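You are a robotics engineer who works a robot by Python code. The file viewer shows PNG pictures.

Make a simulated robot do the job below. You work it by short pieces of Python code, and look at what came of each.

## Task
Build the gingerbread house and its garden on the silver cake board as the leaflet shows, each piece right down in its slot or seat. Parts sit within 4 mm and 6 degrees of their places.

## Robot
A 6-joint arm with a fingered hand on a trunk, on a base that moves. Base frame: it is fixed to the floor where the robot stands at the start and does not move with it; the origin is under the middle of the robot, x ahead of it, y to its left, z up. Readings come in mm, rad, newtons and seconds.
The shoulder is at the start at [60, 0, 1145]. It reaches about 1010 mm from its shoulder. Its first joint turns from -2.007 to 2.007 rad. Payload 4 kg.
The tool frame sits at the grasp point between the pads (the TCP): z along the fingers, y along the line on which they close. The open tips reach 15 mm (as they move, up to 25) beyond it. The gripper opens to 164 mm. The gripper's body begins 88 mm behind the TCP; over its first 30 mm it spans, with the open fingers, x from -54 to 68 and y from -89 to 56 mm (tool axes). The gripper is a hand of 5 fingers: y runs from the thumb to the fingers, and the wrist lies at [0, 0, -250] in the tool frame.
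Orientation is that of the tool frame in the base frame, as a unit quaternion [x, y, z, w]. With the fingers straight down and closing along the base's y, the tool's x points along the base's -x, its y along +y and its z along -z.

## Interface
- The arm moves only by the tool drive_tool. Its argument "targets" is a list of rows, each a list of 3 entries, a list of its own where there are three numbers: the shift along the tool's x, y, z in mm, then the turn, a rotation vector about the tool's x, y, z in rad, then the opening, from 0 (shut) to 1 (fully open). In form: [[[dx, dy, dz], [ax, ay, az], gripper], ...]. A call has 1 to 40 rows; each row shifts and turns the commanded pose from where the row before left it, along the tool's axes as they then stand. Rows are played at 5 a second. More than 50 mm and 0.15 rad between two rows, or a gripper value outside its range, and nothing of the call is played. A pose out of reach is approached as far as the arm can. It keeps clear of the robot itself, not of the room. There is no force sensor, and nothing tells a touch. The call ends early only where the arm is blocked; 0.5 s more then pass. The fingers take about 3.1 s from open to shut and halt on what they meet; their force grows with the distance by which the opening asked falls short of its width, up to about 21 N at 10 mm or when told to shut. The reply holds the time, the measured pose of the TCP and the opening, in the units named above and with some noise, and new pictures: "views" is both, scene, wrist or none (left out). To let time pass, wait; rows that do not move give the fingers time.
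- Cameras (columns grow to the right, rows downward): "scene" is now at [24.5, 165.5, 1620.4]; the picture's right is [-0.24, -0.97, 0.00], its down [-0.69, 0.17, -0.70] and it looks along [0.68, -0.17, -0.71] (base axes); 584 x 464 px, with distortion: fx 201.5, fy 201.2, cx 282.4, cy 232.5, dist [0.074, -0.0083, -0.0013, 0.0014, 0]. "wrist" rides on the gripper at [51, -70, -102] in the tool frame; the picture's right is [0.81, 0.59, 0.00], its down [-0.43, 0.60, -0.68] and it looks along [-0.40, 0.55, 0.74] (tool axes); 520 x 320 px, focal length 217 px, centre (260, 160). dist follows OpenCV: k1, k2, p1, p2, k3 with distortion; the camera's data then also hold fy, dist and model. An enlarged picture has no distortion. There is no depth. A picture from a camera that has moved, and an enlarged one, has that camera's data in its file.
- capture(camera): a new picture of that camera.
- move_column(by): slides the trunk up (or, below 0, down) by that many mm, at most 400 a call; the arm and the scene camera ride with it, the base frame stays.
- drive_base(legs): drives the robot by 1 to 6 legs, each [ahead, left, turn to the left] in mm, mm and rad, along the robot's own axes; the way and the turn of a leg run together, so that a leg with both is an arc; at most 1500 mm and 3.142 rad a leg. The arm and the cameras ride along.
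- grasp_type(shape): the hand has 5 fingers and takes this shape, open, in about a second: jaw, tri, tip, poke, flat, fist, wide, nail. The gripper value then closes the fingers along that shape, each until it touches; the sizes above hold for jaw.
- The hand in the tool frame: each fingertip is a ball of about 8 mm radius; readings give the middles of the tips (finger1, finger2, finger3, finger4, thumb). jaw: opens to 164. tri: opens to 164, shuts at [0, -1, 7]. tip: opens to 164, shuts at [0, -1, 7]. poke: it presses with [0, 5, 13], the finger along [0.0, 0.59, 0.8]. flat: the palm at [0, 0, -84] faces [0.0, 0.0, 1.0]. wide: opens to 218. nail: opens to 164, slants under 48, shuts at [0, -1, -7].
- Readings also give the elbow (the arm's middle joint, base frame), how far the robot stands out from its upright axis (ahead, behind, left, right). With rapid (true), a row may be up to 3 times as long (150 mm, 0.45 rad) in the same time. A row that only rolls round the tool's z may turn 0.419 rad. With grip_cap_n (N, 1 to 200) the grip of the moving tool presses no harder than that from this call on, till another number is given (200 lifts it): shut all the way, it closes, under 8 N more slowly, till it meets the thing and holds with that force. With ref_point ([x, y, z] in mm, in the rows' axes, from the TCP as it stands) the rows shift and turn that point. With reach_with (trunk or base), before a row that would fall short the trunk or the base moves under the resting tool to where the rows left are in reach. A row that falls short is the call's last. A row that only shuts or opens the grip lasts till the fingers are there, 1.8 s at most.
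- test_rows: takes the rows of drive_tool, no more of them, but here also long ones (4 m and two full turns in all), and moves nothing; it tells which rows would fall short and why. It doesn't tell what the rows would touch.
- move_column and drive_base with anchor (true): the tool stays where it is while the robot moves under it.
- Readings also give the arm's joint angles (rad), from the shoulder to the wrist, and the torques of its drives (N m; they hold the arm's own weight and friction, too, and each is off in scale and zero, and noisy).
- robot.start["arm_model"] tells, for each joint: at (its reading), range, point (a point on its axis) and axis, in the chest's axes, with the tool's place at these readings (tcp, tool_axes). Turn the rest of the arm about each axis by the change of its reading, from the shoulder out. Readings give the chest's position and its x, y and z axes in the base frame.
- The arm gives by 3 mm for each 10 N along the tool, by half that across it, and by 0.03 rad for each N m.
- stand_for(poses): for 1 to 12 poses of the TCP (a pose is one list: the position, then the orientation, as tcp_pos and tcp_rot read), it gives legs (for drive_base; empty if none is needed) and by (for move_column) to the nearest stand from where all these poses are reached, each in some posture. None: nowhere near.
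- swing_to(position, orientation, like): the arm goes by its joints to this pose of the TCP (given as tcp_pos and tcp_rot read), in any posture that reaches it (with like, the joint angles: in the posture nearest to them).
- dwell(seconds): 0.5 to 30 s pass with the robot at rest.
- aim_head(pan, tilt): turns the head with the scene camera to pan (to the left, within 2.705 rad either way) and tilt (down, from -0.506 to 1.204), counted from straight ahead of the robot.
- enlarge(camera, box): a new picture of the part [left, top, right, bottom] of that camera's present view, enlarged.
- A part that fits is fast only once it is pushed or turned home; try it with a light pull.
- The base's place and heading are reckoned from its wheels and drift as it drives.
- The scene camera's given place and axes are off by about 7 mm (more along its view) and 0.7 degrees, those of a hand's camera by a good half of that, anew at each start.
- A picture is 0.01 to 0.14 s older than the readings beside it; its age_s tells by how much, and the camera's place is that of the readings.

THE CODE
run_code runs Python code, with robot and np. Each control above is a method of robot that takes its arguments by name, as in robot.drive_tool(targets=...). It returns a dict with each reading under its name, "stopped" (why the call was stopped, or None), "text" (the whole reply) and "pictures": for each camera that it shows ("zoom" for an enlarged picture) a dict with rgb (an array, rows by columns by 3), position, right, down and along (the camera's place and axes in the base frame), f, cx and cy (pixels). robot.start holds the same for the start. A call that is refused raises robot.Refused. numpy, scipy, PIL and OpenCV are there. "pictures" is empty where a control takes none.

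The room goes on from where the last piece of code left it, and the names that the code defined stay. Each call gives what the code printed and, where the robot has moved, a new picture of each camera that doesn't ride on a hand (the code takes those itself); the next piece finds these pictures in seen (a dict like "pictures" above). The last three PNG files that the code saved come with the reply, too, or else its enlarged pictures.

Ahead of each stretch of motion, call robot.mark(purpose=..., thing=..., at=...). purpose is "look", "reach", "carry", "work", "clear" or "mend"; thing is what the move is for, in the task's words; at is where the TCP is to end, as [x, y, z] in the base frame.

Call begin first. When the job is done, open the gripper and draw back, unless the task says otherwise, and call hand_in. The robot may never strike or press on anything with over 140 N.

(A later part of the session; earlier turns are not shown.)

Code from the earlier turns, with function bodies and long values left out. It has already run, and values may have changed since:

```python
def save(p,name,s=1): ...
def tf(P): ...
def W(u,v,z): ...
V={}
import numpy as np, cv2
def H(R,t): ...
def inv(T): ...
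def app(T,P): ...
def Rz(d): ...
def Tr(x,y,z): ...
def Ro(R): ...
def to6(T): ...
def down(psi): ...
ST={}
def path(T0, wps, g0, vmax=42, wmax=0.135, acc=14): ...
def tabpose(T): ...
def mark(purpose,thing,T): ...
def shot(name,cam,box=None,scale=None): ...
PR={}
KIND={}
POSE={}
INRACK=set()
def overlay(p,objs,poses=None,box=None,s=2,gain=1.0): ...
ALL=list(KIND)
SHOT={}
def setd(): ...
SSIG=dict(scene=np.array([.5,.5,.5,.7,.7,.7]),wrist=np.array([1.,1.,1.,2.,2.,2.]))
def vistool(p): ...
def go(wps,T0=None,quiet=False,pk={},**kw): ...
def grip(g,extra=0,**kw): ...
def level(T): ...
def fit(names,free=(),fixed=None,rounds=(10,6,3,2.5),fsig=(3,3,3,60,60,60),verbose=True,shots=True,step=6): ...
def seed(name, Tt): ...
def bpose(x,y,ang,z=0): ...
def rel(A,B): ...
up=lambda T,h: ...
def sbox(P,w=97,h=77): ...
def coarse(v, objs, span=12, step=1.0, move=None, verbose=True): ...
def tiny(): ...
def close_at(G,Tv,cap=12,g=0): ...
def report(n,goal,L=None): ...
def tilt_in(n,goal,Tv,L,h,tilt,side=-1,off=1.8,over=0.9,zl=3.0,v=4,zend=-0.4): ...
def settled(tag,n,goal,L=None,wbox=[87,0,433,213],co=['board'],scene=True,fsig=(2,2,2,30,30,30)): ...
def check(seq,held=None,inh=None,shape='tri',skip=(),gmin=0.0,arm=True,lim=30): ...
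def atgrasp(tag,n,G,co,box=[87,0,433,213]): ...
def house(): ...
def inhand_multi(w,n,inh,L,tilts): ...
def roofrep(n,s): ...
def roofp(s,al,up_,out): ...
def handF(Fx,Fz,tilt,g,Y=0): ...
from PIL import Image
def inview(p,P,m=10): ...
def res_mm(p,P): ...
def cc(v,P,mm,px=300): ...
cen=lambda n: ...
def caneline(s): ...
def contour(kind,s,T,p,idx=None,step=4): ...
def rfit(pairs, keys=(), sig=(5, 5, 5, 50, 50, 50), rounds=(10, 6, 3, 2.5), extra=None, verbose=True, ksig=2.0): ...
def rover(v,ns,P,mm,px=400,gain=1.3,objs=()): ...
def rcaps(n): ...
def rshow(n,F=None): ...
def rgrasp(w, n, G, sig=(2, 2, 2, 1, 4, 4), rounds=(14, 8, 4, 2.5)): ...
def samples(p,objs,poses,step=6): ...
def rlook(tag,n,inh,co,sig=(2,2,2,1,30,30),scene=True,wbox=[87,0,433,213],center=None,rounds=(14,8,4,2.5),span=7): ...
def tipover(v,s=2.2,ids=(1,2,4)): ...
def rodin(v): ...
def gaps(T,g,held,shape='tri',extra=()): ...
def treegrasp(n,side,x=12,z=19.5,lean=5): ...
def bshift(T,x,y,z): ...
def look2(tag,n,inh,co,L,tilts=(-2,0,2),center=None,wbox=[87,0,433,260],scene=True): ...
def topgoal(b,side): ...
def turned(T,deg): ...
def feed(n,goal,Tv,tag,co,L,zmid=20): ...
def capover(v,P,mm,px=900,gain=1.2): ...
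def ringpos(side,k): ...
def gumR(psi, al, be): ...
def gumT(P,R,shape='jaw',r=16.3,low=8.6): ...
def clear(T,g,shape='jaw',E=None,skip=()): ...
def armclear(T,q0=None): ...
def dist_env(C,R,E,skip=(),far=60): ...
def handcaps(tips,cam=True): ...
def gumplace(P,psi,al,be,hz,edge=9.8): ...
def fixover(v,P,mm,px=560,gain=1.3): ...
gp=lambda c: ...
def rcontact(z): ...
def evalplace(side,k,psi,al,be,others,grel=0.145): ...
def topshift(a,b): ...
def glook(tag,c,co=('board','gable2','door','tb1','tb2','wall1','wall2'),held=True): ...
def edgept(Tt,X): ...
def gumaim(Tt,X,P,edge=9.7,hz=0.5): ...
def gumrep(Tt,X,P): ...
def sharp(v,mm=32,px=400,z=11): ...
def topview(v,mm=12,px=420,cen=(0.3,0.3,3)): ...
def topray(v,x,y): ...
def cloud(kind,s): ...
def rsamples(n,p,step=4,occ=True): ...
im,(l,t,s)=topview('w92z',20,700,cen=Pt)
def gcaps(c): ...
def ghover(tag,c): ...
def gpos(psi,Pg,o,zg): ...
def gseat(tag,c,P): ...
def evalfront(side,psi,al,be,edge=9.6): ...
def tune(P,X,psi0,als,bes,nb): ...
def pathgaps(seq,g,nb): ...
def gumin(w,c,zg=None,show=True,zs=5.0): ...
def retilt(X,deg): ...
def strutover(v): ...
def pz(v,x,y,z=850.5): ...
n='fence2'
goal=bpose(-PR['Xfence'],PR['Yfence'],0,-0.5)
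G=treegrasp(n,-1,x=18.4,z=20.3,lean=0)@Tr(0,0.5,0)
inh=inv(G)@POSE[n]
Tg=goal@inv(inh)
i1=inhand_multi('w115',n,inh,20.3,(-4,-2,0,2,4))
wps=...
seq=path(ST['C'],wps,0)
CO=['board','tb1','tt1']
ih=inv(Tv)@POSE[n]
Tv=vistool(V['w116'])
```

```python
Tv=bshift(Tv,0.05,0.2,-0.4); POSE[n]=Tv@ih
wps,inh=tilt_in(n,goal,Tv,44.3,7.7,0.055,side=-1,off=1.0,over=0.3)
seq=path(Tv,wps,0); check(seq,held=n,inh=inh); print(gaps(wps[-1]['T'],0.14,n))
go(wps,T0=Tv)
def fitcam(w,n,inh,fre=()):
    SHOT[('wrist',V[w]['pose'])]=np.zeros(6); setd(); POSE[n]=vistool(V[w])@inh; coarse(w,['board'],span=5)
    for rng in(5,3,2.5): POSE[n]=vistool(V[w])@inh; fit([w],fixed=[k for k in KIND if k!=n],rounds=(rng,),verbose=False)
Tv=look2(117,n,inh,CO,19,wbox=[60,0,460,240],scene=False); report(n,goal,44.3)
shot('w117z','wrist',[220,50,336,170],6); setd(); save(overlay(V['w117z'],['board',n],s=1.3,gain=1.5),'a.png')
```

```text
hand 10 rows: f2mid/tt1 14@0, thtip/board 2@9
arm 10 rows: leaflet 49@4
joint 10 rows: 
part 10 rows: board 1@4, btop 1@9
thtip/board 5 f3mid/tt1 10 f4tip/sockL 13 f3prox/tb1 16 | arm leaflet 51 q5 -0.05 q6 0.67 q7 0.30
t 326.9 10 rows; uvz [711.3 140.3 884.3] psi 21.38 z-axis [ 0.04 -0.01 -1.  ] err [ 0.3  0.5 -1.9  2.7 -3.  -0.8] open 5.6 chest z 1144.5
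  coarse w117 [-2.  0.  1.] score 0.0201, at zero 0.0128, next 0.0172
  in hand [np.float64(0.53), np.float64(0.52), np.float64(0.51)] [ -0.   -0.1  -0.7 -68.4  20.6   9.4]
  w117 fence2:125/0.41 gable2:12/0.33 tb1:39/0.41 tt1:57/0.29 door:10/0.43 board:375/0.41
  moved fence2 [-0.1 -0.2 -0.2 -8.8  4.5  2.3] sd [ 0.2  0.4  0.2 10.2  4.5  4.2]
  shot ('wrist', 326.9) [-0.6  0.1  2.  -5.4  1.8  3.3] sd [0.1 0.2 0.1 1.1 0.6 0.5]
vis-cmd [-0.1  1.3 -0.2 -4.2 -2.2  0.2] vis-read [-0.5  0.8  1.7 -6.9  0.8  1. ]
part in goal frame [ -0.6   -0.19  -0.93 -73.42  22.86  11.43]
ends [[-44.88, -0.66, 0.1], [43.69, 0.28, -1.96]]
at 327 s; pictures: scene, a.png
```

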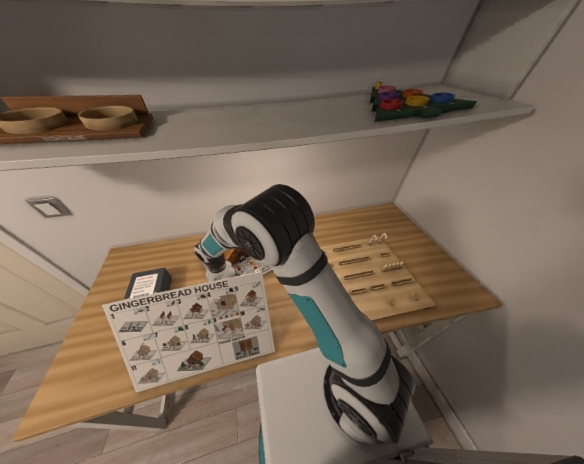

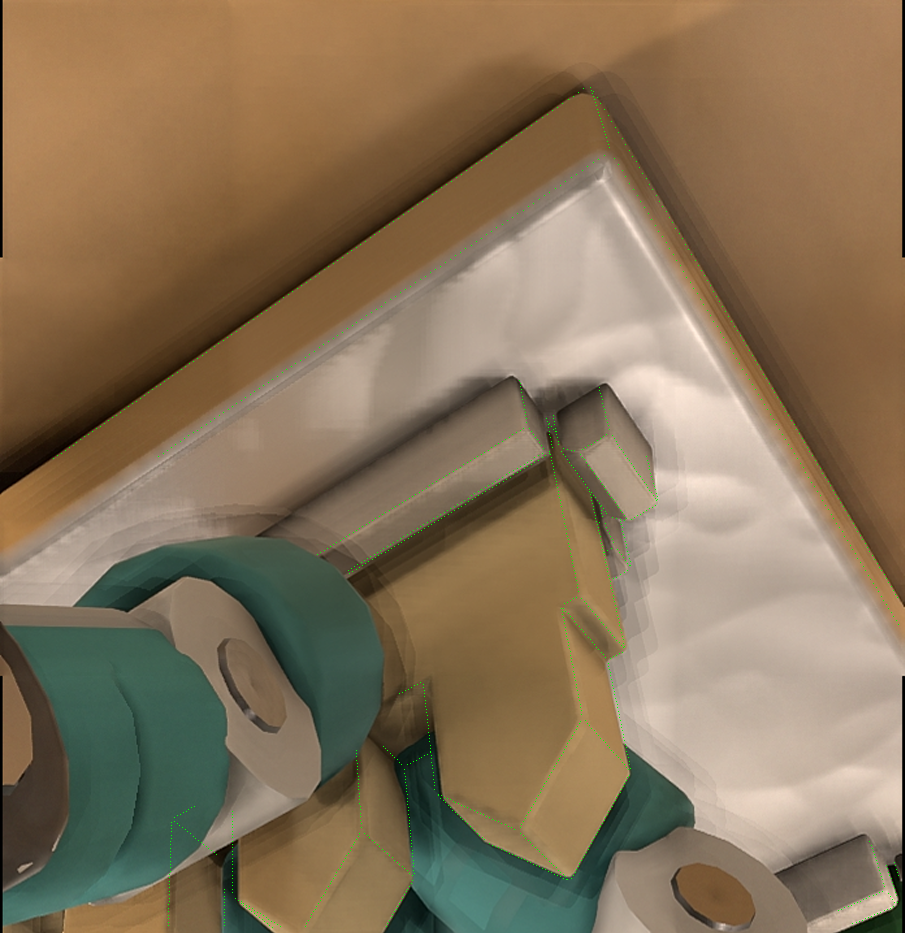

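```python
mark('clear','fence',ST['C']); grip(0.17)
POSE[n]=goal@Tr(-0.5,0,0)
Tv=settled(118,n,goal,44.3,wbox=[60,0,460,240],co=CO,scene=False,fsig=(2,1,2,50,30,15))
save(overlay(V['w118'],ALL,box=[250,120,900,680],s=1.6,gain=1.3),'a.png')
n='fence1'; F=level(POSE[n]); F=F@Ro(Rz(180)) if tf(F[:3,0])[1]>0 else F
G=treegrasp(n,1,x=18.4,z=20.3,lean=0)@Tr(0,0.5,0); Gc=G@Tr(0,-1.5,-5)
wps=[dict(T=bshift(Tv,0,0,36),r=10,g=0.2,v=20),dict(T=H(down(21),bshift(Tv,40,-3,54)[:3,3]),r=25),dict(T=H(down(18),bshift(Tv,330,-20,58)[:3,3]),r=90,g=0.22),dict(T=H(down(0),W(655,-585,945)),r=40),dict(T=up(Gc,30),r=15),dict(T=Gc,v=13)]
seq=path(Tv,wps,ST['g']); check(seq,lim=35)
```

```text
t 328.6 open 28.0 tips [[12.8, 17.4, 7.3], [-12.3, 16.3, 6.9], [0.3, -22.4, 5.7]] 
  coarse w118 [-1.  1.  0.] score 0.0203, at zero 0.0146, next 0.0144
  w118 fence2:175/0.35 gable2:12/0.43 tb1:51/0.65 tt1:85/0.27 door:11/0.45 board:332/0.44
  moved fence2 [ 0.3  0.8  0.1 13.3  1.4 -0.6] sd [0.1 0.2 0.2 6.8 2.8 2.9]
  shot ('wrist', 328.6) [-0.7  0.3  1.5 -3.1  1.6  1.7] sd [0.1 0.2 0.1 1.  0.7 0.6]
part in goal frame [-0.24  0.77  0.05 13.31  1.41 -0.59]
ends [[-44.54, 0.79, 0.11], [44.06, 0.74, -0.01]]
vis-cmd [-0.   0.8 -0.4 -1.9 -2.  -1.3]
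hand 26 rows: thtip/fence2 8@0, f2mid/tt1 14@2, cam/strutR 25@3, f2prox/roof1 34@5, f3mid/tt2 30@7, f2mid/tt2 29@8, f2tip/fence1 8@25
arm 26 rows: leaflet 58@0
joint 26 rows:
at 329 s; pictures: scene, a.png
```

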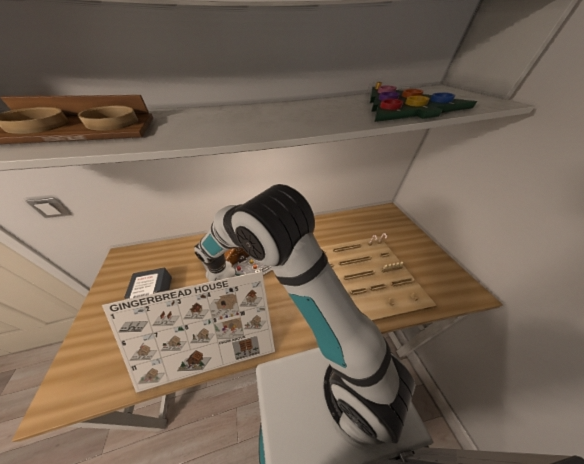

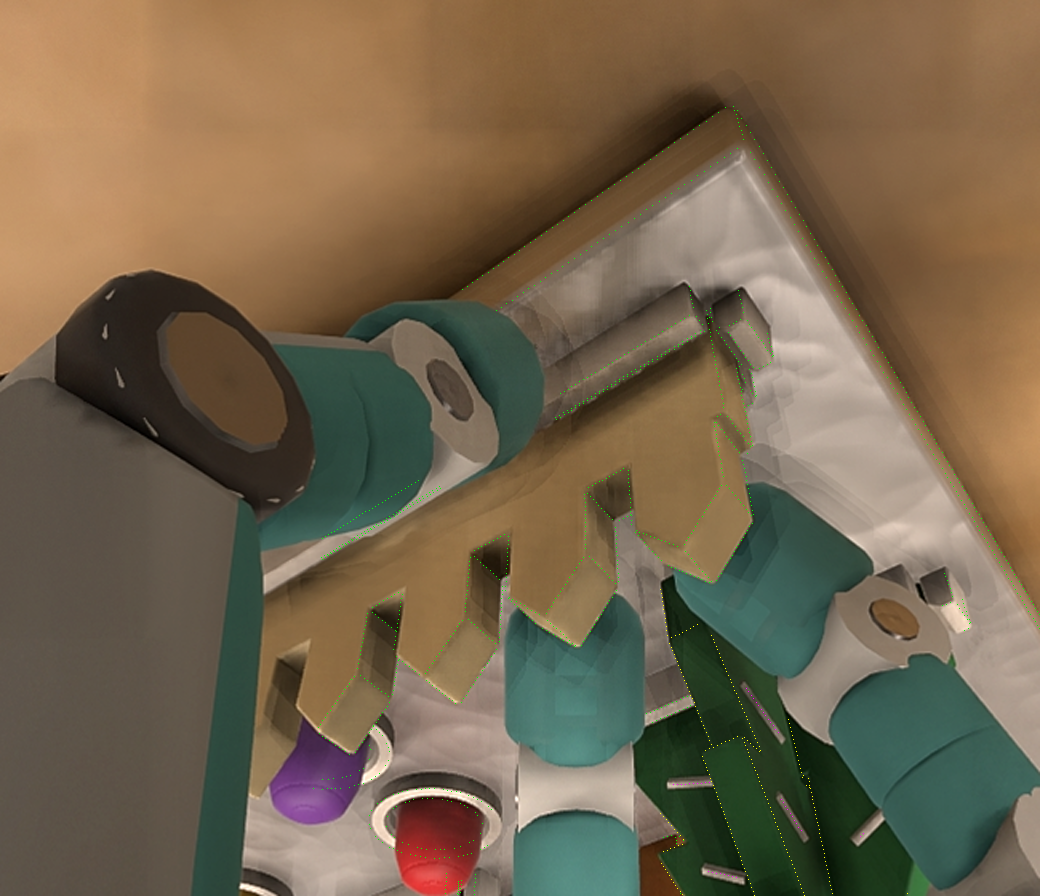

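```python
wps[2]['g']=0.24
mark('reach','fence',G); go(wps,T0=Tv)
Tv=atgrasp(119,n,G,[n,'rack_'],box=[87,0,433,240])
save(overlay(V['w119'],ALL+['rack_'],s=0.9,gain=1.2),'a.png')
Pc=(cen('cane1')+cen('cane2'))/2; shot('s119c','scene',sbox(Pc),6); save(V['s119c'],'b.png',1.5)
```

```text
t 334.8 26 rows; uvz [ 654.1 -595.8  880.3] psi 0.54 z-axis [-0.01  0.01 -1.  ] err [ 1.1  1.   1.3  7.8  6.6 -6.5] open 39.3 chest z 1144.3
  coarse w119 [-1. -2.  0.] score 0.0181, at zero 0.0059, next 0.0128
  w119 fence1:248/0.55 rack_:579/0.50
  shot ('wrist', 334.8) [ 1.9  0.5 -0.6  1.6  2.5  1.3] sd [0.1 0.1 0.  0.6 0.6 0.5]
grasp offset [ 2.4 -1.5 -3.4  7.8  8.7 -6.7]
at 335 s; pictures: scene, a.png, b.png
```

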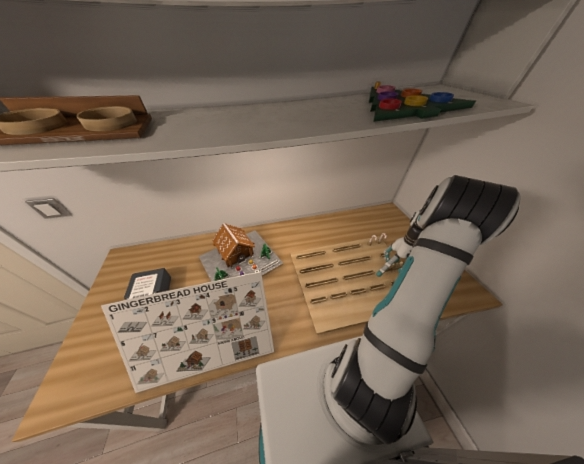

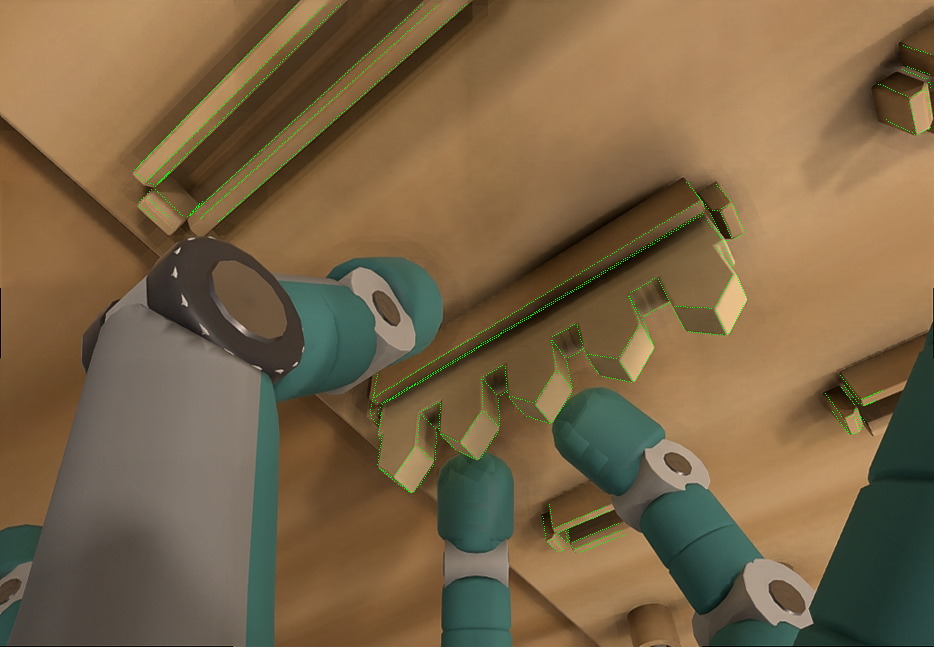

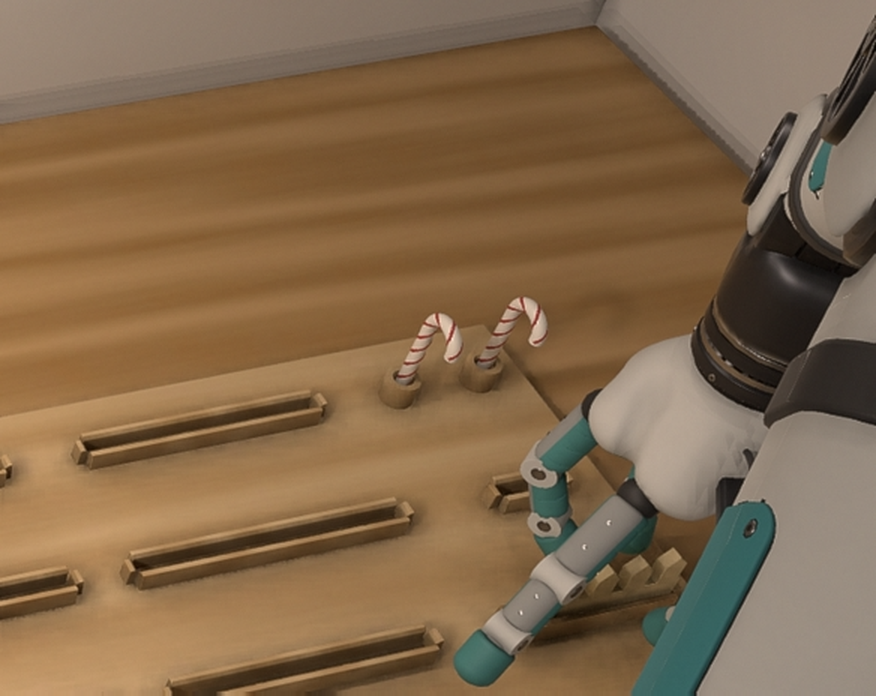

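```python
shot('w119c','wrist',[255,205,400,320],6); setd(); save(V['w119c'],'b.png',1.0)
close_at(G,Tv,cap=10)
if tf(POSE[n][:3,0])[1]>0: POSE[n]=POSE[n]@Ro(Rz(180))
goal=bpose(PR['Xfence'],PR['Yfence'],0,-0.5); inh=inv(G)@POSE[n]; INRACK.discard(n); Tg=goal@inv(inh); print(tabpose(Tg))
shot('w120','wrist',[87,0,433,213],3); seed('w120',G)
i1=inhand_multi('w120',n,inh,20.3,(-4,-2,0,2,4)); POSE[n]=vistool(V['w120'])@i1
print('pinch point in tool',app(i1,[18.4,0,20.3]).round(1))
save(overlay(V['w120'],ALL,box=[350,150,900,620],s=1.4,gain=1.3),'a.png')
wps=[dict(T=up(G,18),r=6,v=8),dict(T=Tr(*W(5,25,58))@G,r=30,v=28),dict(T=bshift(Tg,40,-8,48),r=35),dict(T=bshift(Tg,1,-2,18),v=16)]
seq=path(ST['C'],wps,0); check(seq,held=n,inh=inh,lim=40)
```

```text
t 336.9 open 5.2 tips [[5.7, 7.7, 6.4], [-7.4, 7.8, 6.8], [0.0, -11.4, 6.3]] 
uvz [794.5 -72.1 884.8] psi 21.60 z-axis [-0. -0. -1.]
  in hand [np.float64(0.68), np.float64(0.68), np.float64(0.68), np.float64(0.68), np.float64(0.68)] [  0.9  -1.8   0.4 -11.9   1.4  -3. ]
pinch point in tool [-0.9 -3.1  6.2]
hand 21 rows: thtip/rack_ 8@0, f2prox/tt2 30@17, f2mid/tt2 17@20
arm 21 rows: 
joint 21 rows: 
part 21 rows: rack_ 0@0, board 11@20
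at 337 s; pictures: scene, b.png, a.png
```

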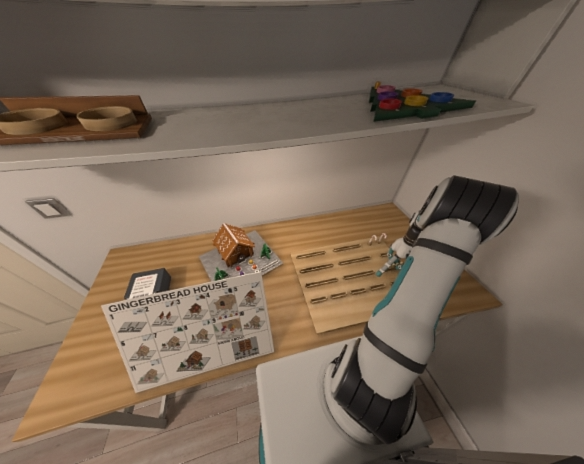

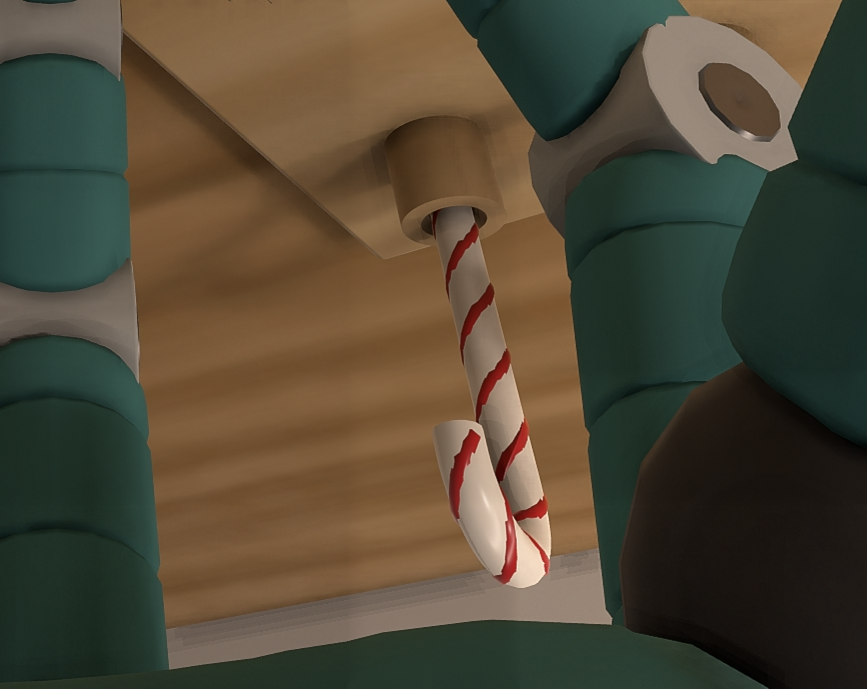

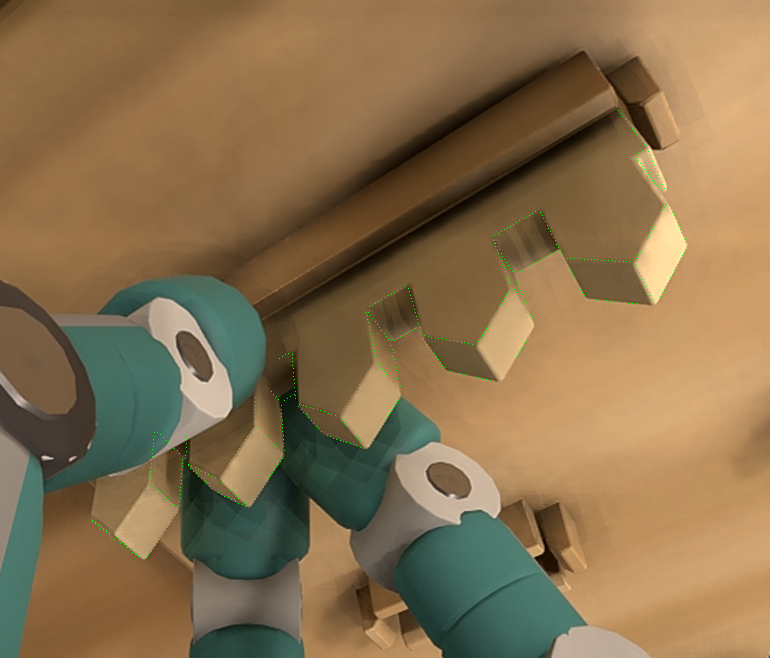

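```python
import inspect
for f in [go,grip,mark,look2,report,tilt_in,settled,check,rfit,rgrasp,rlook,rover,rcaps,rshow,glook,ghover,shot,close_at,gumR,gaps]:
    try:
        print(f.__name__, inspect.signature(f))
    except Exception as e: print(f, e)
print(n, ST['g'], len(wps))
for w in wps: print(type(w), (np.round(tf(w[0][:3,3]),1), w[1:]) if isinstance(w,(tuple,list)) else np.round(tf(w[:3,3]),1))
from PIL import Image
Image.fromarray(np.zeros((8,8,3),np.uint8)).save('tiny.png')
```

```text
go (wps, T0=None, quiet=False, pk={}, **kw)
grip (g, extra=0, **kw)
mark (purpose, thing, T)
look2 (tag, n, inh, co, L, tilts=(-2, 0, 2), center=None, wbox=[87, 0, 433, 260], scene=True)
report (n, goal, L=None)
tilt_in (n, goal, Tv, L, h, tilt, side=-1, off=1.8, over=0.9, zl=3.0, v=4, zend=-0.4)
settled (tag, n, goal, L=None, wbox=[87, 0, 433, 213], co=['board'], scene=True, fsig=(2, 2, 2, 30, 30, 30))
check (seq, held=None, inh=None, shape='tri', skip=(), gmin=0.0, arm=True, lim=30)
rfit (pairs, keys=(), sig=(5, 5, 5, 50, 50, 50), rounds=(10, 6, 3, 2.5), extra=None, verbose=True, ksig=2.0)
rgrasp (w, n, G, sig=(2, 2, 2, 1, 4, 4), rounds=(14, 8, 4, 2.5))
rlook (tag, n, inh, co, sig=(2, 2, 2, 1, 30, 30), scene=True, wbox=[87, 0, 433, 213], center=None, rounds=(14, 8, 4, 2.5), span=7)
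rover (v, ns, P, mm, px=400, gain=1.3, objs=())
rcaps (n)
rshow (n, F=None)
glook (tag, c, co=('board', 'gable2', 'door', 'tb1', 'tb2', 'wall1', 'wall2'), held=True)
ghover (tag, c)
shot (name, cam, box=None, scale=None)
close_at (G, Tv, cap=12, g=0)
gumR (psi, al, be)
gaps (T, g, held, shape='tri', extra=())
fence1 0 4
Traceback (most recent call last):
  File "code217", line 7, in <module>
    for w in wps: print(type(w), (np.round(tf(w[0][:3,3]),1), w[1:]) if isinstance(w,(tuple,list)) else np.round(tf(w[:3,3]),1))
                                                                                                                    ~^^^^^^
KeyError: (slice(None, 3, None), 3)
at 337 s; pictures: none, as the robot has not moved
```

```python
mark('carry','fence',Tg); r=go(wps)
Tv=look2(121,n,i1,['board','tb2','tt2'],20.3,tilts=(-6,-4,-2,0,2,4),wbox=[60,0,460,240]); report(n,goal,44.3)
```

```text
t 342.1 21 rows; uvz [796.9 -77.5 899.6] psi 21.26 z-axis [ 0.   -0.01 -1.  ] err [-4.9  2.2  3.2 -1.6 -6.   5.9] open 6.0 chest z 1145.4
  coarse w121 [ 0. -2. -1.] score 0.0241, at zero 0.0068, next 0.0215
  in hand [np.float64(0.72), np.float64(0.7), np.float64(0.69), np.float64(0.69), np.float64(0.68), np.float64(0.68)] [ -0.3   0.7   0.3 -12.9 -17.    6.7]
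  w121 fence1:309/0.40 tb2:64/0.31 tt2:17/1.13 board:638/0.38 rack_:182/0.40
  s121 fence1:12/0.72 wall1:19/0.10 wall2:24/0.27 gable2:40/0.18 roof1:121/0.16 roof2:170/0.22 tb1:6/0.26 tb2:7/0.55 door:31/0.42 board:266/0.24 rack_:118/0.28
  moved fence1 [-0.  -0.  -0.   1.9 -2.3 -1.2] sd [0.1 0.1 0.1 2.3 1.9 1.6]
  shot ('scene', 342.1) [-0.  -0.3 -0.  -0.  -0.2 -0.8] sd [0.5 0.5 0.3 0.5 0.6 0.3]
  shot ('wrist', 342.1) [  2.6  -3.9  -0.4 -23.5  -0.6   5.5] sd [0.1 0.2 0.1 1.  0.7 0.3]
vis-cmd [ -2.    1.5   2.8 -24.6 -18.2   9.4] vis-read [  2.9  -0.7  -0.4 -23.  -12.1   3.5]
part in goal frame [  4.34  -1.34  15.5    0.04 -33.99  -6.04]
ends [[-39.94, -1.08, 13.99], [48.61, -1.61, 17.0]]
at 342 s; pictures: scene, 1663_zoom.png, 1664_zoom.png, 1666_zoom.png
```

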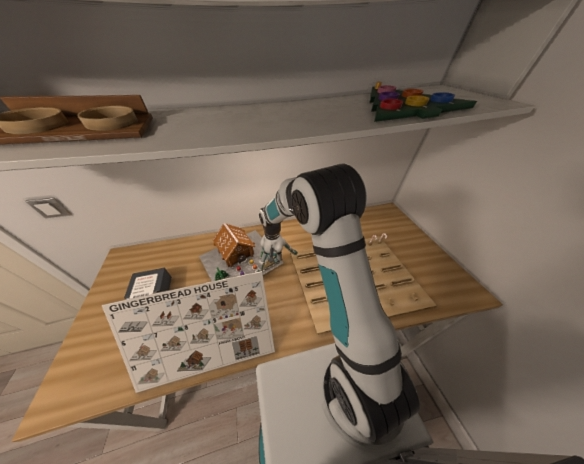

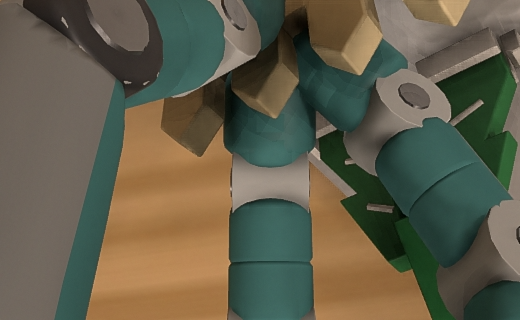

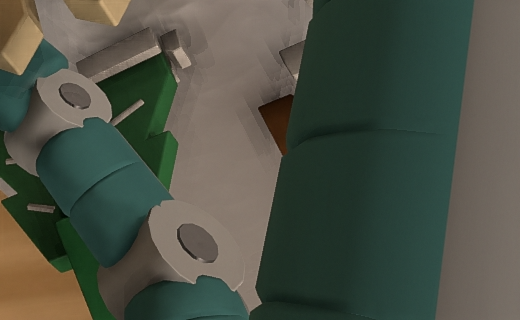

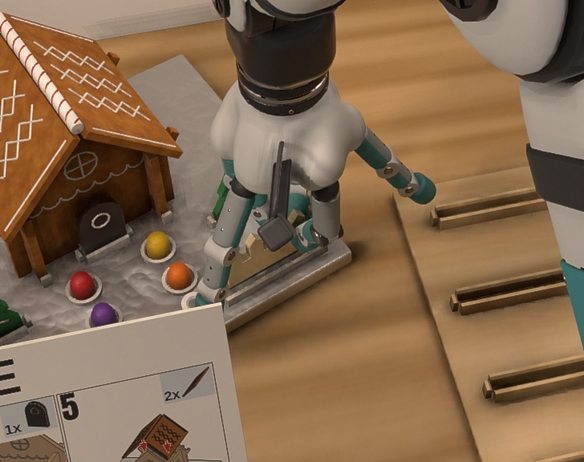

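```python
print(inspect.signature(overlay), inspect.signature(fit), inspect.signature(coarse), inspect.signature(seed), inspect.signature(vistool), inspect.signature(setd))
im=overlay(V['w121'],ALL,None,1,1.3) if True else None
save(im,'o.png') if not isinstance(im,type(None)) else None
print(type(im))
```

```text
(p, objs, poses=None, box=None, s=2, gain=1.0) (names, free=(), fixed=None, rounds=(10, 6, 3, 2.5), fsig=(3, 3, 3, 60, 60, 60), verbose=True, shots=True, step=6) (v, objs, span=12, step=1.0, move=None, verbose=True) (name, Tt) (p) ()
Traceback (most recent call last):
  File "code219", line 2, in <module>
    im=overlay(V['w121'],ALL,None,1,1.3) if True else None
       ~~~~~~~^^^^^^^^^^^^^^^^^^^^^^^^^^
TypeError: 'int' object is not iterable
at 342 s; pictures: none, as the robot has not moved
```

```python
im=overlay(V['w121'],ALL,box=None,s=2,gain=1.3)
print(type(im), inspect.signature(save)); save(im,'o.png')
```

```text
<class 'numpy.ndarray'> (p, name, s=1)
at 342 s; pictures: none, as the robot has not moved
```

```python
save(im,'o121'); print(im.shape); print(V['w121'].keys()); print(SHOT.get(('wrist',342.1)))
import os; print([f for f in os.listdir('.') if f.startswith('o')][:10])
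```

```text
Traceback (most recent call last):
  File "code221", line 1, in <module>
    save(im,'o121'); print(im.shape); print(V['w121'].keys()); print(SHOT.get(('wrist',342.1)))
    ~~~~^^^^^^^^^^^
  File "code1", line 7, in save
    im.save(name)
    ~~~~~~~^^^^^^
ValueError: unknown file extension:
at 342 s; pictures: none, as the robot has not moved
```

```python
save(im,'o121.png'); print(im.shape); print(V['w121'].keys()); print(SHOT.get(('wrist',342.1)))
```

```text
(1438, 2400, 3)
dict_keys(['position', 'right', 'down', 'along', 'rgb', 'f', 'cx', 'cy', 'cam', 'T', 'tips', 'q', 'pose', 'd', '_R', '_g'])
[  2.63  -3.92  -0.43 -23.47  -0.57   5.5 ]
at 342 s; pictures: none, as the robot has not moved
```

```python
import cv2
Image.fromarray(cv2.resize(im,(1200,719),interpolation=cv2.INTER_AREA)).save('o121b.png'); print(os.getcwd())
```

```text
Traceback (most recent call last):
  File "code223", line 2, in <module>
    Image.fromarray(cv2.resize(im,(1200,719),interpolation=cv2.INTER_AREA)).save('o121b.png'); print(os.getcwd())
                                                                                                     ^^
NameError: name 'os' is not defined. Did you forget to import 'os'?
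at 342 s; pictures: o121b.png
```

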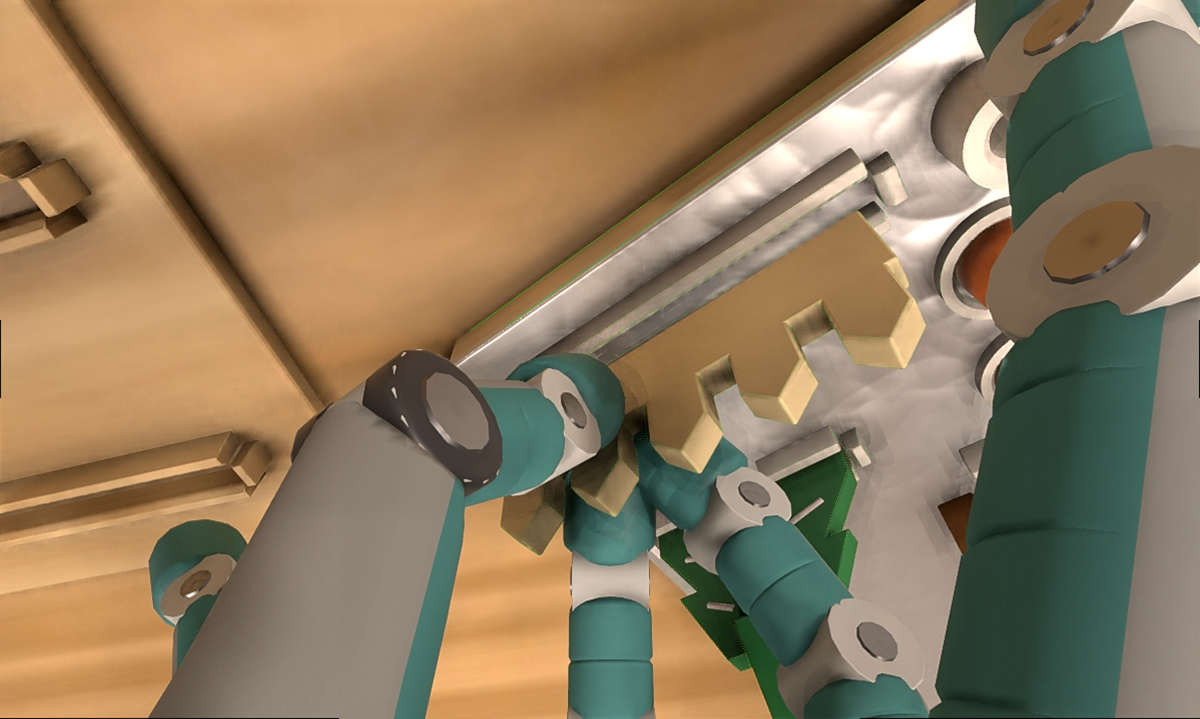

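```python
print([k for k in V if k.endswith('121') or '121' in k])
print(type(ALL), list(ALL) if not isinstance(ALL,dict) else list(ALL.keys()))
import dis
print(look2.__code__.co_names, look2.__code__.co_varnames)
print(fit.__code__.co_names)
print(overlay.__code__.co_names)
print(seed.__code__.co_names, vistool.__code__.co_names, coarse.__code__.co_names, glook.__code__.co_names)
```

```text
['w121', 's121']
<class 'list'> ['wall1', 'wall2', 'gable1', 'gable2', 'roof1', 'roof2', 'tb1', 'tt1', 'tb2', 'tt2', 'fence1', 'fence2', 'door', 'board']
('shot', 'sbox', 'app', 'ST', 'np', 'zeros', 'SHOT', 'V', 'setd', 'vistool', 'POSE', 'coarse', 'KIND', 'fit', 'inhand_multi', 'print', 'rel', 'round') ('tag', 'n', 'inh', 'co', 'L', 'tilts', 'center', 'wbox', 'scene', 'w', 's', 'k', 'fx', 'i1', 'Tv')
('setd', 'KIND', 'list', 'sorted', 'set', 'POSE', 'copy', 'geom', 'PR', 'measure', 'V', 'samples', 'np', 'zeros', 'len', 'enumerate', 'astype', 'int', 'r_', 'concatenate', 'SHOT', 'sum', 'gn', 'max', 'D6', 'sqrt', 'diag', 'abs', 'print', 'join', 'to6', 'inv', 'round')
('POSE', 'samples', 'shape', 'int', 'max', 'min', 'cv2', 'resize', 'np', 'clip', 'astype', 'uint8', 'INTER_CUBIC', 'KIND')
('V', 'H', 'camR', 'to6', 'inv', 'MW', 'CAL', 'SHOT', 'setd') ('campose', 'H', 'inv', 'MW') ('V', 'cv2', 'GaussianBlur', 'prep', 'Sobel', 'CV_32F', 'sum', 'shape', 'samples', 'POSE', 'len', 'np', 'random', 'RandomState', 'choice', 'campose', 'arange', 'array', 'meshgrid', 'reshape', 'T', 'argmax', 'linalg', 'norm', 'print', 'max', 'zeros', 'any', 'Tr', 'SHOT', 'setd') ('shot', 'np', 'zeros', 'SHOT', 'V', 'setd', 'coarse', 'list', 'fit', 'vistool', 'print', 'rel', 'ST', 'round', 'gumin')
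at 342 s; pictures: none, as the robot has not moved
```

```python
key=('wrist',342.1)
old=SHOT[key].copy()
print(V['w121']['rgb'].shape, V['w121']['f'], V['w121']['cx'], V['w121']['cy'])
im=overlay(V['w121'],ALL,box=[500,100,1000,420],s=2.4,gain=1.2)
print(im.shape); Image.fromarray(im).save('o121c.png')
```

```text
(719, 1200, 3) 649.4666666666666 599.923439667129 478.9866748920419
(768, 1200, 3)
at 342 s; pictures: o121c.png
```

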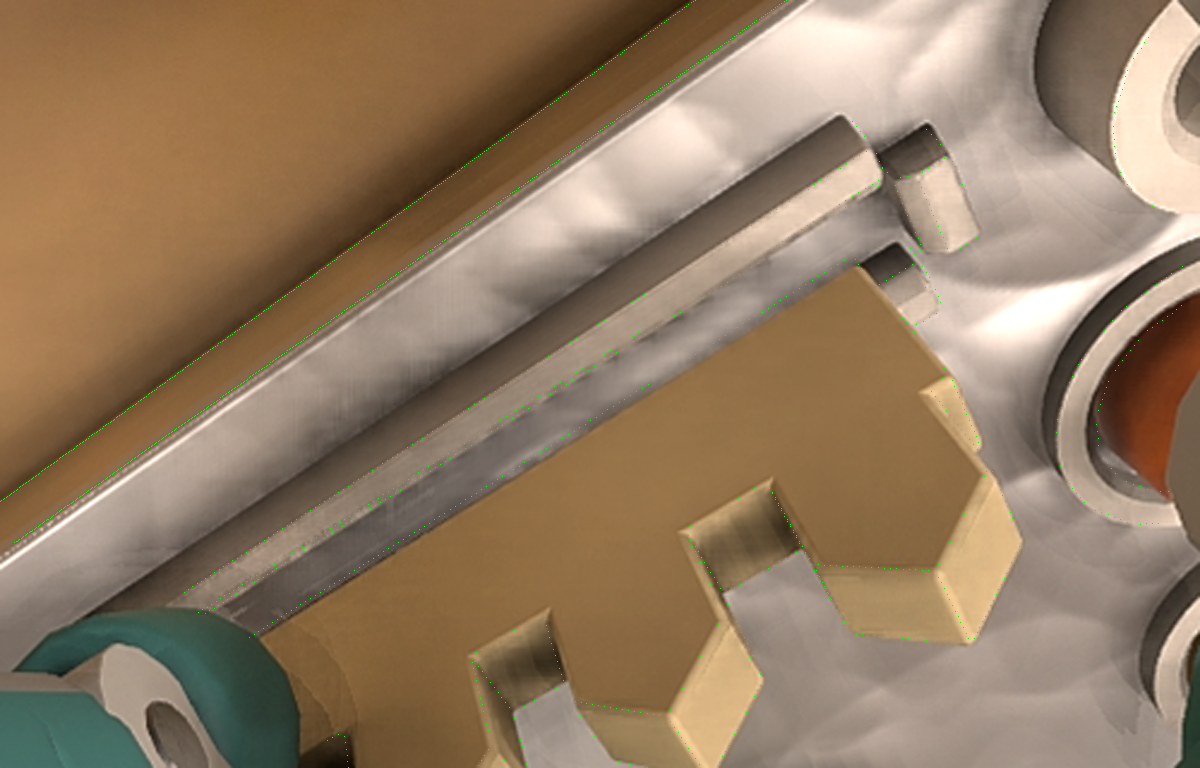

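```python
P0=POSE['fence1'].copy()
for st in ([0,0,0,0,0,0],[1,-1,0,0,0,0],[2,-2,0,-5,0,0],[0,-2,-1,0,0,0],[2,1,0,0,0,0]):
    SHOT[key]=np.array(st,float); setd()
    fit(['w121'],fixed=['board','tb2','tt2'],rounds=(14,8,4,2.5),verbose=True)
    print('-->',st,np.round(SHOT[key],1))
SHOT[key]=old.copy(); setd(); POSE['fence1']=P0
tiny()
```

```text
w121 board:623/0.19 tb2:42/0.62 tt2:16/0.36
  shot ('wrist', 342.1) [  1.5  -4.8   1.1 -24.5   6.1  11. ] sd [0.2 0.2 0.1 1.3 1.3 0.7]
--> [0, 0, 0, 0, 0, 0] [  1.5  -4.8   1.1 -24.5   6.1  11. ]
  w121 board:638/0.25 tb2:73/0.49 tt2:17/0.28
  shot ('wrist', 342.1) [  1.3  -4.4   0.4 -23.2   8.4  11.7] sd [0.2 0.2 0.1 1.2 1.1 0.6]
--> [1, -1, 0, 0, 0, 0] [  1.3  -4.4   0.4 -23.2   8.4  11.7]
  w121 board:570/0.47 tb2:62/0.91 tt2:15/0.41
  shot ('wrist', 342.1) [ -1.1 -13.2   1.9 -67.2  24.4  28.3] sd [0.2 0.3 0.1 1.7 1.5 0.8]
--> [2, -2, 0, -5, 0, 0] [ -1.1 -13.2   1.9 -67.2  24.4  28.3]
  w121 board:276/0.21 tb2:30/0.32 tt2:16/0.83
  shot ('wrist', 342.1) [  2.   -2.2  -5.7   1.9 -12.6  -7.1] sd [0.3 0.5 0.2 2.5 1.8 1.3]
--> [0, -2, -1, 0, 0, 0] [  2.   -2.2  -5.7   1.9 -12.6  -7.1]
  w121 board:571/0.49 tb2:62/0.95 tt2:15/0.42
  shot ('wrist', 342.1) [ -1.1 -13.2   1.8 -67.1  24.7  28.5] sd [0.2 0.3 0.1 1.7 1.5 0.8]
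--> [2, 1, 0, 0, 0, 0] [ -1.1 -13.2   1.8 -67.1  24.7  28.5]
at 342 s; pictures: a.png
```

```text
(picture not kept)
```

```python
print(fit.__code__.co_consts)
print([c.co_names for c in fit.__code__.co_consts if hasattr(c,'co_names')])
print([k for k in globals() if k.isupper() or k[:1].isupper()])
print({k:np.round(v,1).tolist() for k,v in list(SHOT.items())[-14:]})
tiny()
```

```text
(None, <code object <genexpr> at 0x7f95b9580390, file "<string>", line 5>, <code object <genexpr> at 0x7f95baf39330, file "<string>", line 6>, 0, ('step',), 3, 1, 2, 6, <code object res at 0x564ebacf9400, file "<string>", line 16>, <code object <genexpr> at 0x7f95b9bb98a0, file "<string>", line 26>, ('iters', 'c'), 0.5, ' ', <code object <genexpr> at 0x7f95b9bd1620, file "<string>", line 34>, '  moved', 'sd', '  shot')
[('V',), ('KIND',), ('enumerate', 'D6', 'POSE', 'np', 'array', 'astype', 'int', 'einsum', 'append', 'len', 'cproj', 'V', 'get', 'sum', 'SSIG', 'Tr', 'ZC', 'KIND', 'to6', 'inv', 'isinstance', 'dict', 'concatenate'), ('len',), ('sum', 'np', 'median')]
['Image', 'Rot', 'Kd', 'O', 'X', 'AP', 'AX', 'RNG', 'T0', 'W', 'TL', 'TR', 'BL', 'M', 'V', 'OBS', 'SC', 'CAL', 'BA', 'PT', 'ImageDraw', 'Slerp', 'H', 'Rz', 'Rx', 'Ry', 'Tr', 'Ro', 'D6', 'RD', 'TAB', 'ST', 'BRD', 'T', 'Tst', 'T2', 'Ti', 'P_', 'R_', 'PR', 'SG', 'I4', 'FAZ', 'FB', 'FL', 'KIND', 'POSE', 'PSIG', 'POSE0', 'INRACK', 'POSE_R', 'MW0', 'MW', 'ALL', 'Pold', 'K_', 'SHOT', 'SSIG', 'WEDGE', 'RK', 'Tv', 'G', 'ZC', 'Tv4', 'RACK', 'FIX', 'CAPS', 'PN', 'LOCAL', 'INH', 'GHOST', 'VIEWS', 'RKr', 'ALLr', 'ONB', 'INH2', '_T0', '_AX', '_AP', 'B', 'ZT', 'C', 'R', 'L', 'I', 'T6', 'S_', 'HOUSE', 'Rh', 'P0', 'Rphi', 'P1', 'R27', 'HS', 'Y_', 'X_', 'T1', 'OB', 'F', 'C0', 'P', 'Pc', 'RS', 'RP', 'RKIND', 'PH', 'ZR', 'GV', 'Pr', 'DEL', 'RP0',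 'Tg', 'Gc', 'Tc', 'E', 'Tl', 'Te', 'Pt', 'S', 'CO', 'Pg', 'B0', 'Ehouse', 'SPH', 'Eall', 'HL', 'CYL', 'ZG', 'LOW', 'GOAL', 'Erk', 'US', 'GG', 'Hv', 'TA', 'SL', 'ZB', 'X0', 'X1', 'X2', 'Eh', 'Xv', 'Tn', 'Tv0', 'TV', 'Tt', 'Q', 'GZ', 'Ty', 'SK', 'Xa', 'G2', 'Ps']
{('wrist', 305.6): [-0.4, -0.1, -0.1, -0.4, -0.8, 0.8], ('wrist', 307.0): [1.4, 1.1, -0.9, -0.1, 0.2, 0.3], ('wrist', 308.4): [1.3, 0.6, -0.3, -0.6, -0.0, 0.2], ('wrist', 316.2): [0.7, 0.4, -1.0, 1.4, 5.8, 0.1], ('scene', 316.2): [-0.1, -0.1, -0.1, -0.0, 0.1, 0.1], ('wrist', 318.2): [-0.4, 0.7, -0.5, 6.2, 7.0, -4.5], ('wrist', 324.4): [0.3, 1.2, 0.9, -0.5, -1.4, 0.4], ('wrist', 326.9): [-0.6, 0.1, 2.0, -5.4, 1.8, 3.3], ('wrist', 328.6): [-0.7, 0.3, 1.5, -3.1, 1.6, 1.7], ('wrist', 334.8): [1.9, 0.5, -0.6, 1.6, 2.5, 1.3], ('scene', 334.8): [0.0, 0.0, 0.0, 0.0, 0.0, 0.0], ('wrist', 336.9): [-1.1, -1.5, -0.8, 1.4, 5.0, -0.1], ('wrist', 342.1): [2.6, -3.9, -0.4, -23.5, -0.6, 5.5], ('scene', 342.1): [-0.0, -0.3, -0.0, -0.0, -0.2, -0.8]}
at 342 s; pictures: a.png
```

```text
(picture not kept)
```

```python
print(SSIG)
SS0={k:(np.array(v).copy() if not np.isscalar(v) else v) for k,v in SSIG.items()} if isinstance(SSIG,dict) else np.array(SSIG).copy()
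def relfit(st,rs,objs=('board',)):
    SHOT[key]=np.array(st,float); setd()
    SSIG['wrist']=np.array([3,3,3,rs,rs,rs],float)
    fit(['w121'],fixed=list(objs),rounds=(14,8,4,2.5),verbose=True)
    Tv_=vistool(V['w121']); POSE['fence1']=Tv_@i1
    report('fence1',goal,44.3)
try:
    for st in ([0,0,0,0,0,0],[2,0,0,0,0,0],[1,1,-1,0,0,0]):
        for rs in (0.3,1.0):
            print('== ',st,rs); relfit(st,rs)
finally:
    for k in SS0: SSIG[k]=SS0[k]
tiny()
```

```text
{'scene': array([0.5, 0.5, 0.5, 0.7, 0.7, 0.7]), 'wrist': array([2., 2., 2., 3., 3., 3.])}
==  [0, 0, 0, 0, 0, 0] 0.3
  w121 board:330/0.19
  shot ('wrist', 342.1) [-0.7  1.5 -1.1 -0.  -0.  -0.1] sd [0.1 0.1 0.1 0.4 0.4 0.3]
part in goal frame [ 7.34 -3.43 17.57 -8.22 -5.62 -7.96]
ends [[-36.96, -3.08, 17.32], [51.63, -3.78, 17.82]]
==  [0, 0, 0, 0, 0, 0] 1.0
  w121 board:334/0.19
  shot ('wrist', 342.1) [-0.7  1.6 -1.2  0.3 -0.5 -0.5] sd [0.2 0.3 0.1 1.4 1.2 0.8]
part in goal frame [ 7.33 -3.45 17.65 -8.85 -5.97 -7.99]
ends [[-36.97, -3.1, 17.39], [51.63, -3.8, 17.92]]
==  [2, 0, 0, 0, 0, 0] 0.3
  w121 board:622/0.38
  shot ('wrist', 342.1) [ 2.7 -0.3  0.2 -0.4 -0.2  0.9] sd [0.1 0.1 0.1 0.4 0.4 0.3]
part in goal frame [ 4.41 -1.7  15.31 -7.59 -5.34 -8.83]
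ends [[-39.89, -1.31, 15.07], [48.7, -2.09, 15.55]]
==  [2, 0, 0, 0, 0, 0] 1.0
  w121 board:630/0.42
  shot ('wrist', 342.1) [ 2.4 -1.4  0.5 -5.5  1.9  3.5] sd [0.2 0.2 0.1 1.1 1.1 0.7]
part in goal frame [ 4.34 -1.58 14.87 -1.5  -5.69 -9.27]
ends [[-39.96, -1.17, 14.62], [48.64, -1.99, 15.12]]
==  [1, 1, -1, 0, 0, 0] 0.3
  w121 board:622/0.39
  shot ('wrist', 342.1) [ 2.6 -0.3  0.2 -0.4 -0.2  0.9] sd [0.1 0.1 0.1 0.4 0.4 0.3]
part in goal frame [ 4.42 -1.71 15.34 -7.59 -5.34 -8.84]
ends [[-39.88, -1.32, 15.1], [48.71, -2.1, 15.57]]
==  [1, 1, -1, 0, 0, 0] 1.0
  w121 board:632/0.46
  shot ('wrist', 342.1) [ 2.4 -1.4  0.5 -5.6  2.1  3.5] sd [0.2 0.2 0.1 1.1 1.1 0.7]
part in goal frame [ 4.33 -1.56 14.83 -1.31 -5.66 -9.13]
ends [[-39.97, -1.16, 14.58], [48.63, -1.96, 15.08]]
at 342 s; pictures: a.png
```

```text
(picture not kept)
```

```python
try:
    relfit([2,0,0,0,0,0],0.5)
finally:
    for k in SS0: SSIG[k]=SS0[k]
Tv=vistool(V['w121'])
im=overlay(V['w121'],ALL,box=[500,100,1000,420],s=2.4,gain=1.2); Image.fromarray(im).save('o121d.png')
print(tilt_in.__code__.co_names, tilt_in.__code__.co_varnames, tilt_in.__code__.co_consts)
for side in (1,-1):
    wps,inh=tilt_in(n,goal,Tv,44.3,7.7,0.055,side=side,off=1.0,over=0.3)
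    print(side)
    for w in wps:
        P=w['T']@inh
        print({k:v for k,v in w.items() if k!='T'}, np.round(to6(inv(goal)@P),1), 'ends',np.round(app(inv(goal)@P,np.array([[-44.3,0,0],[44.3,0,0]])),1).tolist())
    check([Tv]+[w['T'] for w in wps],held=n,inh=inh) if False else None
```

```text
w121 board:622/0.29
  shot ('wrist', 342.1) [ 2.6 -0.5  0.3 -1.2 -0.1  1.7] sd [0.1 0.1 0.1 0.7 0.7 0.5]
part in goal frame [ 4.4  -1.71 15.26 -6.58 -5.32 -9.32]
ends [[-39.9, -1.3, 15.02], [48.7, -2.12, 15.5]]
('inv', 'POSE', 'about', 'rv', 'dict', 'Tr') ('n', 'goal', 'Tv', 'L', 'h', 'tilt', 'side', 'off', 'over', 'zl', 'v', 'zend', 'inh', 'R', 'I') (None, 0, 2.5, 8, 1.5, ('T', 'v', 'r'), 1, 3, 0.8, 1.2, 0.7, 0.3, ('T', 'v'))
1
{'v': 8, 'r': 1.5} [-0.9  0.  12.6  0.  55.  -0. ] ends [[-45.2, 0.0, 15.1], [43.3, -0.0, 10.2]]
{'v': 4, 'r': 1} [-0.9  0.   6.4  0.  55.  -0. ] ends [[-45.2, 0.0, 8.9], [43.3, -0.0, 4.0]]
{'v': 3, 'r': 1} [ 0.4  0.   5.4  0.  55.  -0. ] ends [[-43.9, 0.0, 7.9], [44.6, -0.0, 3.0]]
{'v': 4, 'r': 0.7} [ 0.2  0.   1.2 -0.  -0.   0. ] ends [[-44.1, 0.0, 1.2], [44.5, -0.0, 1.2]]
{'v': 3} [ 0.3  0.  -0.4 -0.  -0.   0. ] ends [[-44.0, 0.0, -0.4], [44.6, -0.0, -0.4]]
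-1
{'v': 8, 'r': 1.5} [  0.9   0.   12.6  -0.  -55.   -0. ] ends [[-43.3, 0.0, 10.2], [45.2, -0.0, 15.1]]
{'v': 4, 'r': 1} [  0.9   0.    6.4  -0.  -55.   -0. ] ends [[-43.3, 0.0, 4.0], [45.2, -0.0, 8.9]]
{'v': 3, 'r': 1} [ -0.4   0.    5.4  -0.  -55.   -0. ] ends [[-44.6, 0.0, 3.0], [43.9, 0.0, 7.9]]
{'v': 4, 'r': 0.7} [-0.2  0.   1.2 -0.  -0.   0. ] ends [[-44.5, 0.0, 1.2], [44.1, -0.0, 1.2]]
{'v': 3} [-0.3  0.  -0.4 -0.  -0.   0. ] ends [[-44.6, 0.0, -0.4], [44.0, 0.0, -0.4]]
at 342 s; pictures: o121d.png
```

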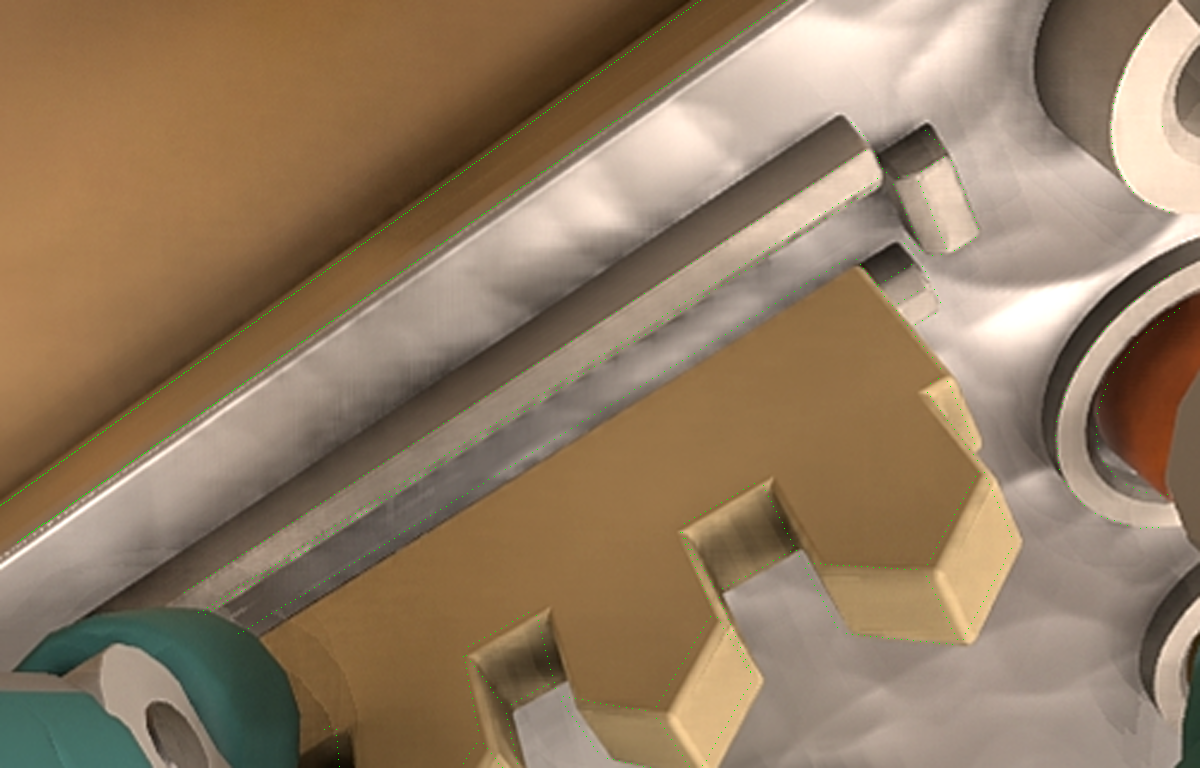

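```python
wps,inh=tilt_in(n,goal,Tv,44.3,7.7,0.055,side=1,off=1.0,over=0.3)
mark('carry','fence',wps[-1]['T']); r=go(wps,T0=Tv)
Tv=look2(122,n,inh,['board'],20.3,tilts=(-2,0,2),wbox=[60,0,460,240]); report(n,goal,44.3)
im=overlay(V['w122'],ALL,box=[400,60,1050,480],s=1.8,gain=1.2); Image.fromarray(im).save('o122.png')
```

```text
t 344.6 10 rows; uvz [795.7 -71.8 886.1] psi 21.77 z-axis [ 0.01  0.01 -1.  ] err [-0.8 -0.6 -2.   4.2  5.4  0. ] open 6.0 chest z 1145.3
  coarse w122 [ 0.  0. -2.] score 0.0259, at zero 0.0147, next 0.0229
  in hand [np.float64(0.69), np.float64(0.69), np.float64(0.69)] [ -0.5   0.4  -0.  -15.6 -65.6   2.6]
  w122 fence1:251/0.34 tb2:46/0.54 tt2:38/0.67 board:611/0.40 rack_:176/0.36
  s122 wall1:19/0.19 wall2:24/0.34 gable2:40/0.15 roof1:119/0.17 roof2:165/0.22 door:31/0.45 board:252/0.27 rack_:101/0.32
  moved fence1 [ 0.1  0.   0.   0.8 -1.6 -1.3] sd [0.1 0.1 0.1 4.3 2.3 1.9]
  shot ('scene', 344.6) [-0.  -0.1 -0.6  0.1 -0.2 -0.7] sd [0.5 0.5 0.3 0.5 0.6 0.3]
  shot ('wrist', 344.6) [  0.1  -2.7  -2.  -27.9  -2.1   4.6] sd [0.1 0.2 0.1 1.3 0.8 0.3]
vis-cmd [  1.1  -0.6  -3.2 -19.9 -10.6   5.3] vis-read [  1.9  -0.1  -1.2 -24.1 -16.    5.3]
part in goal frame [  0.34   0.02   2.56   4.72 -77.7   -4.9 ]
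ends [[-43.82, 0.24, -0.87], [44.51, -0.21, 6.0]]
at 345 s; pictures: scene, o122.png
```

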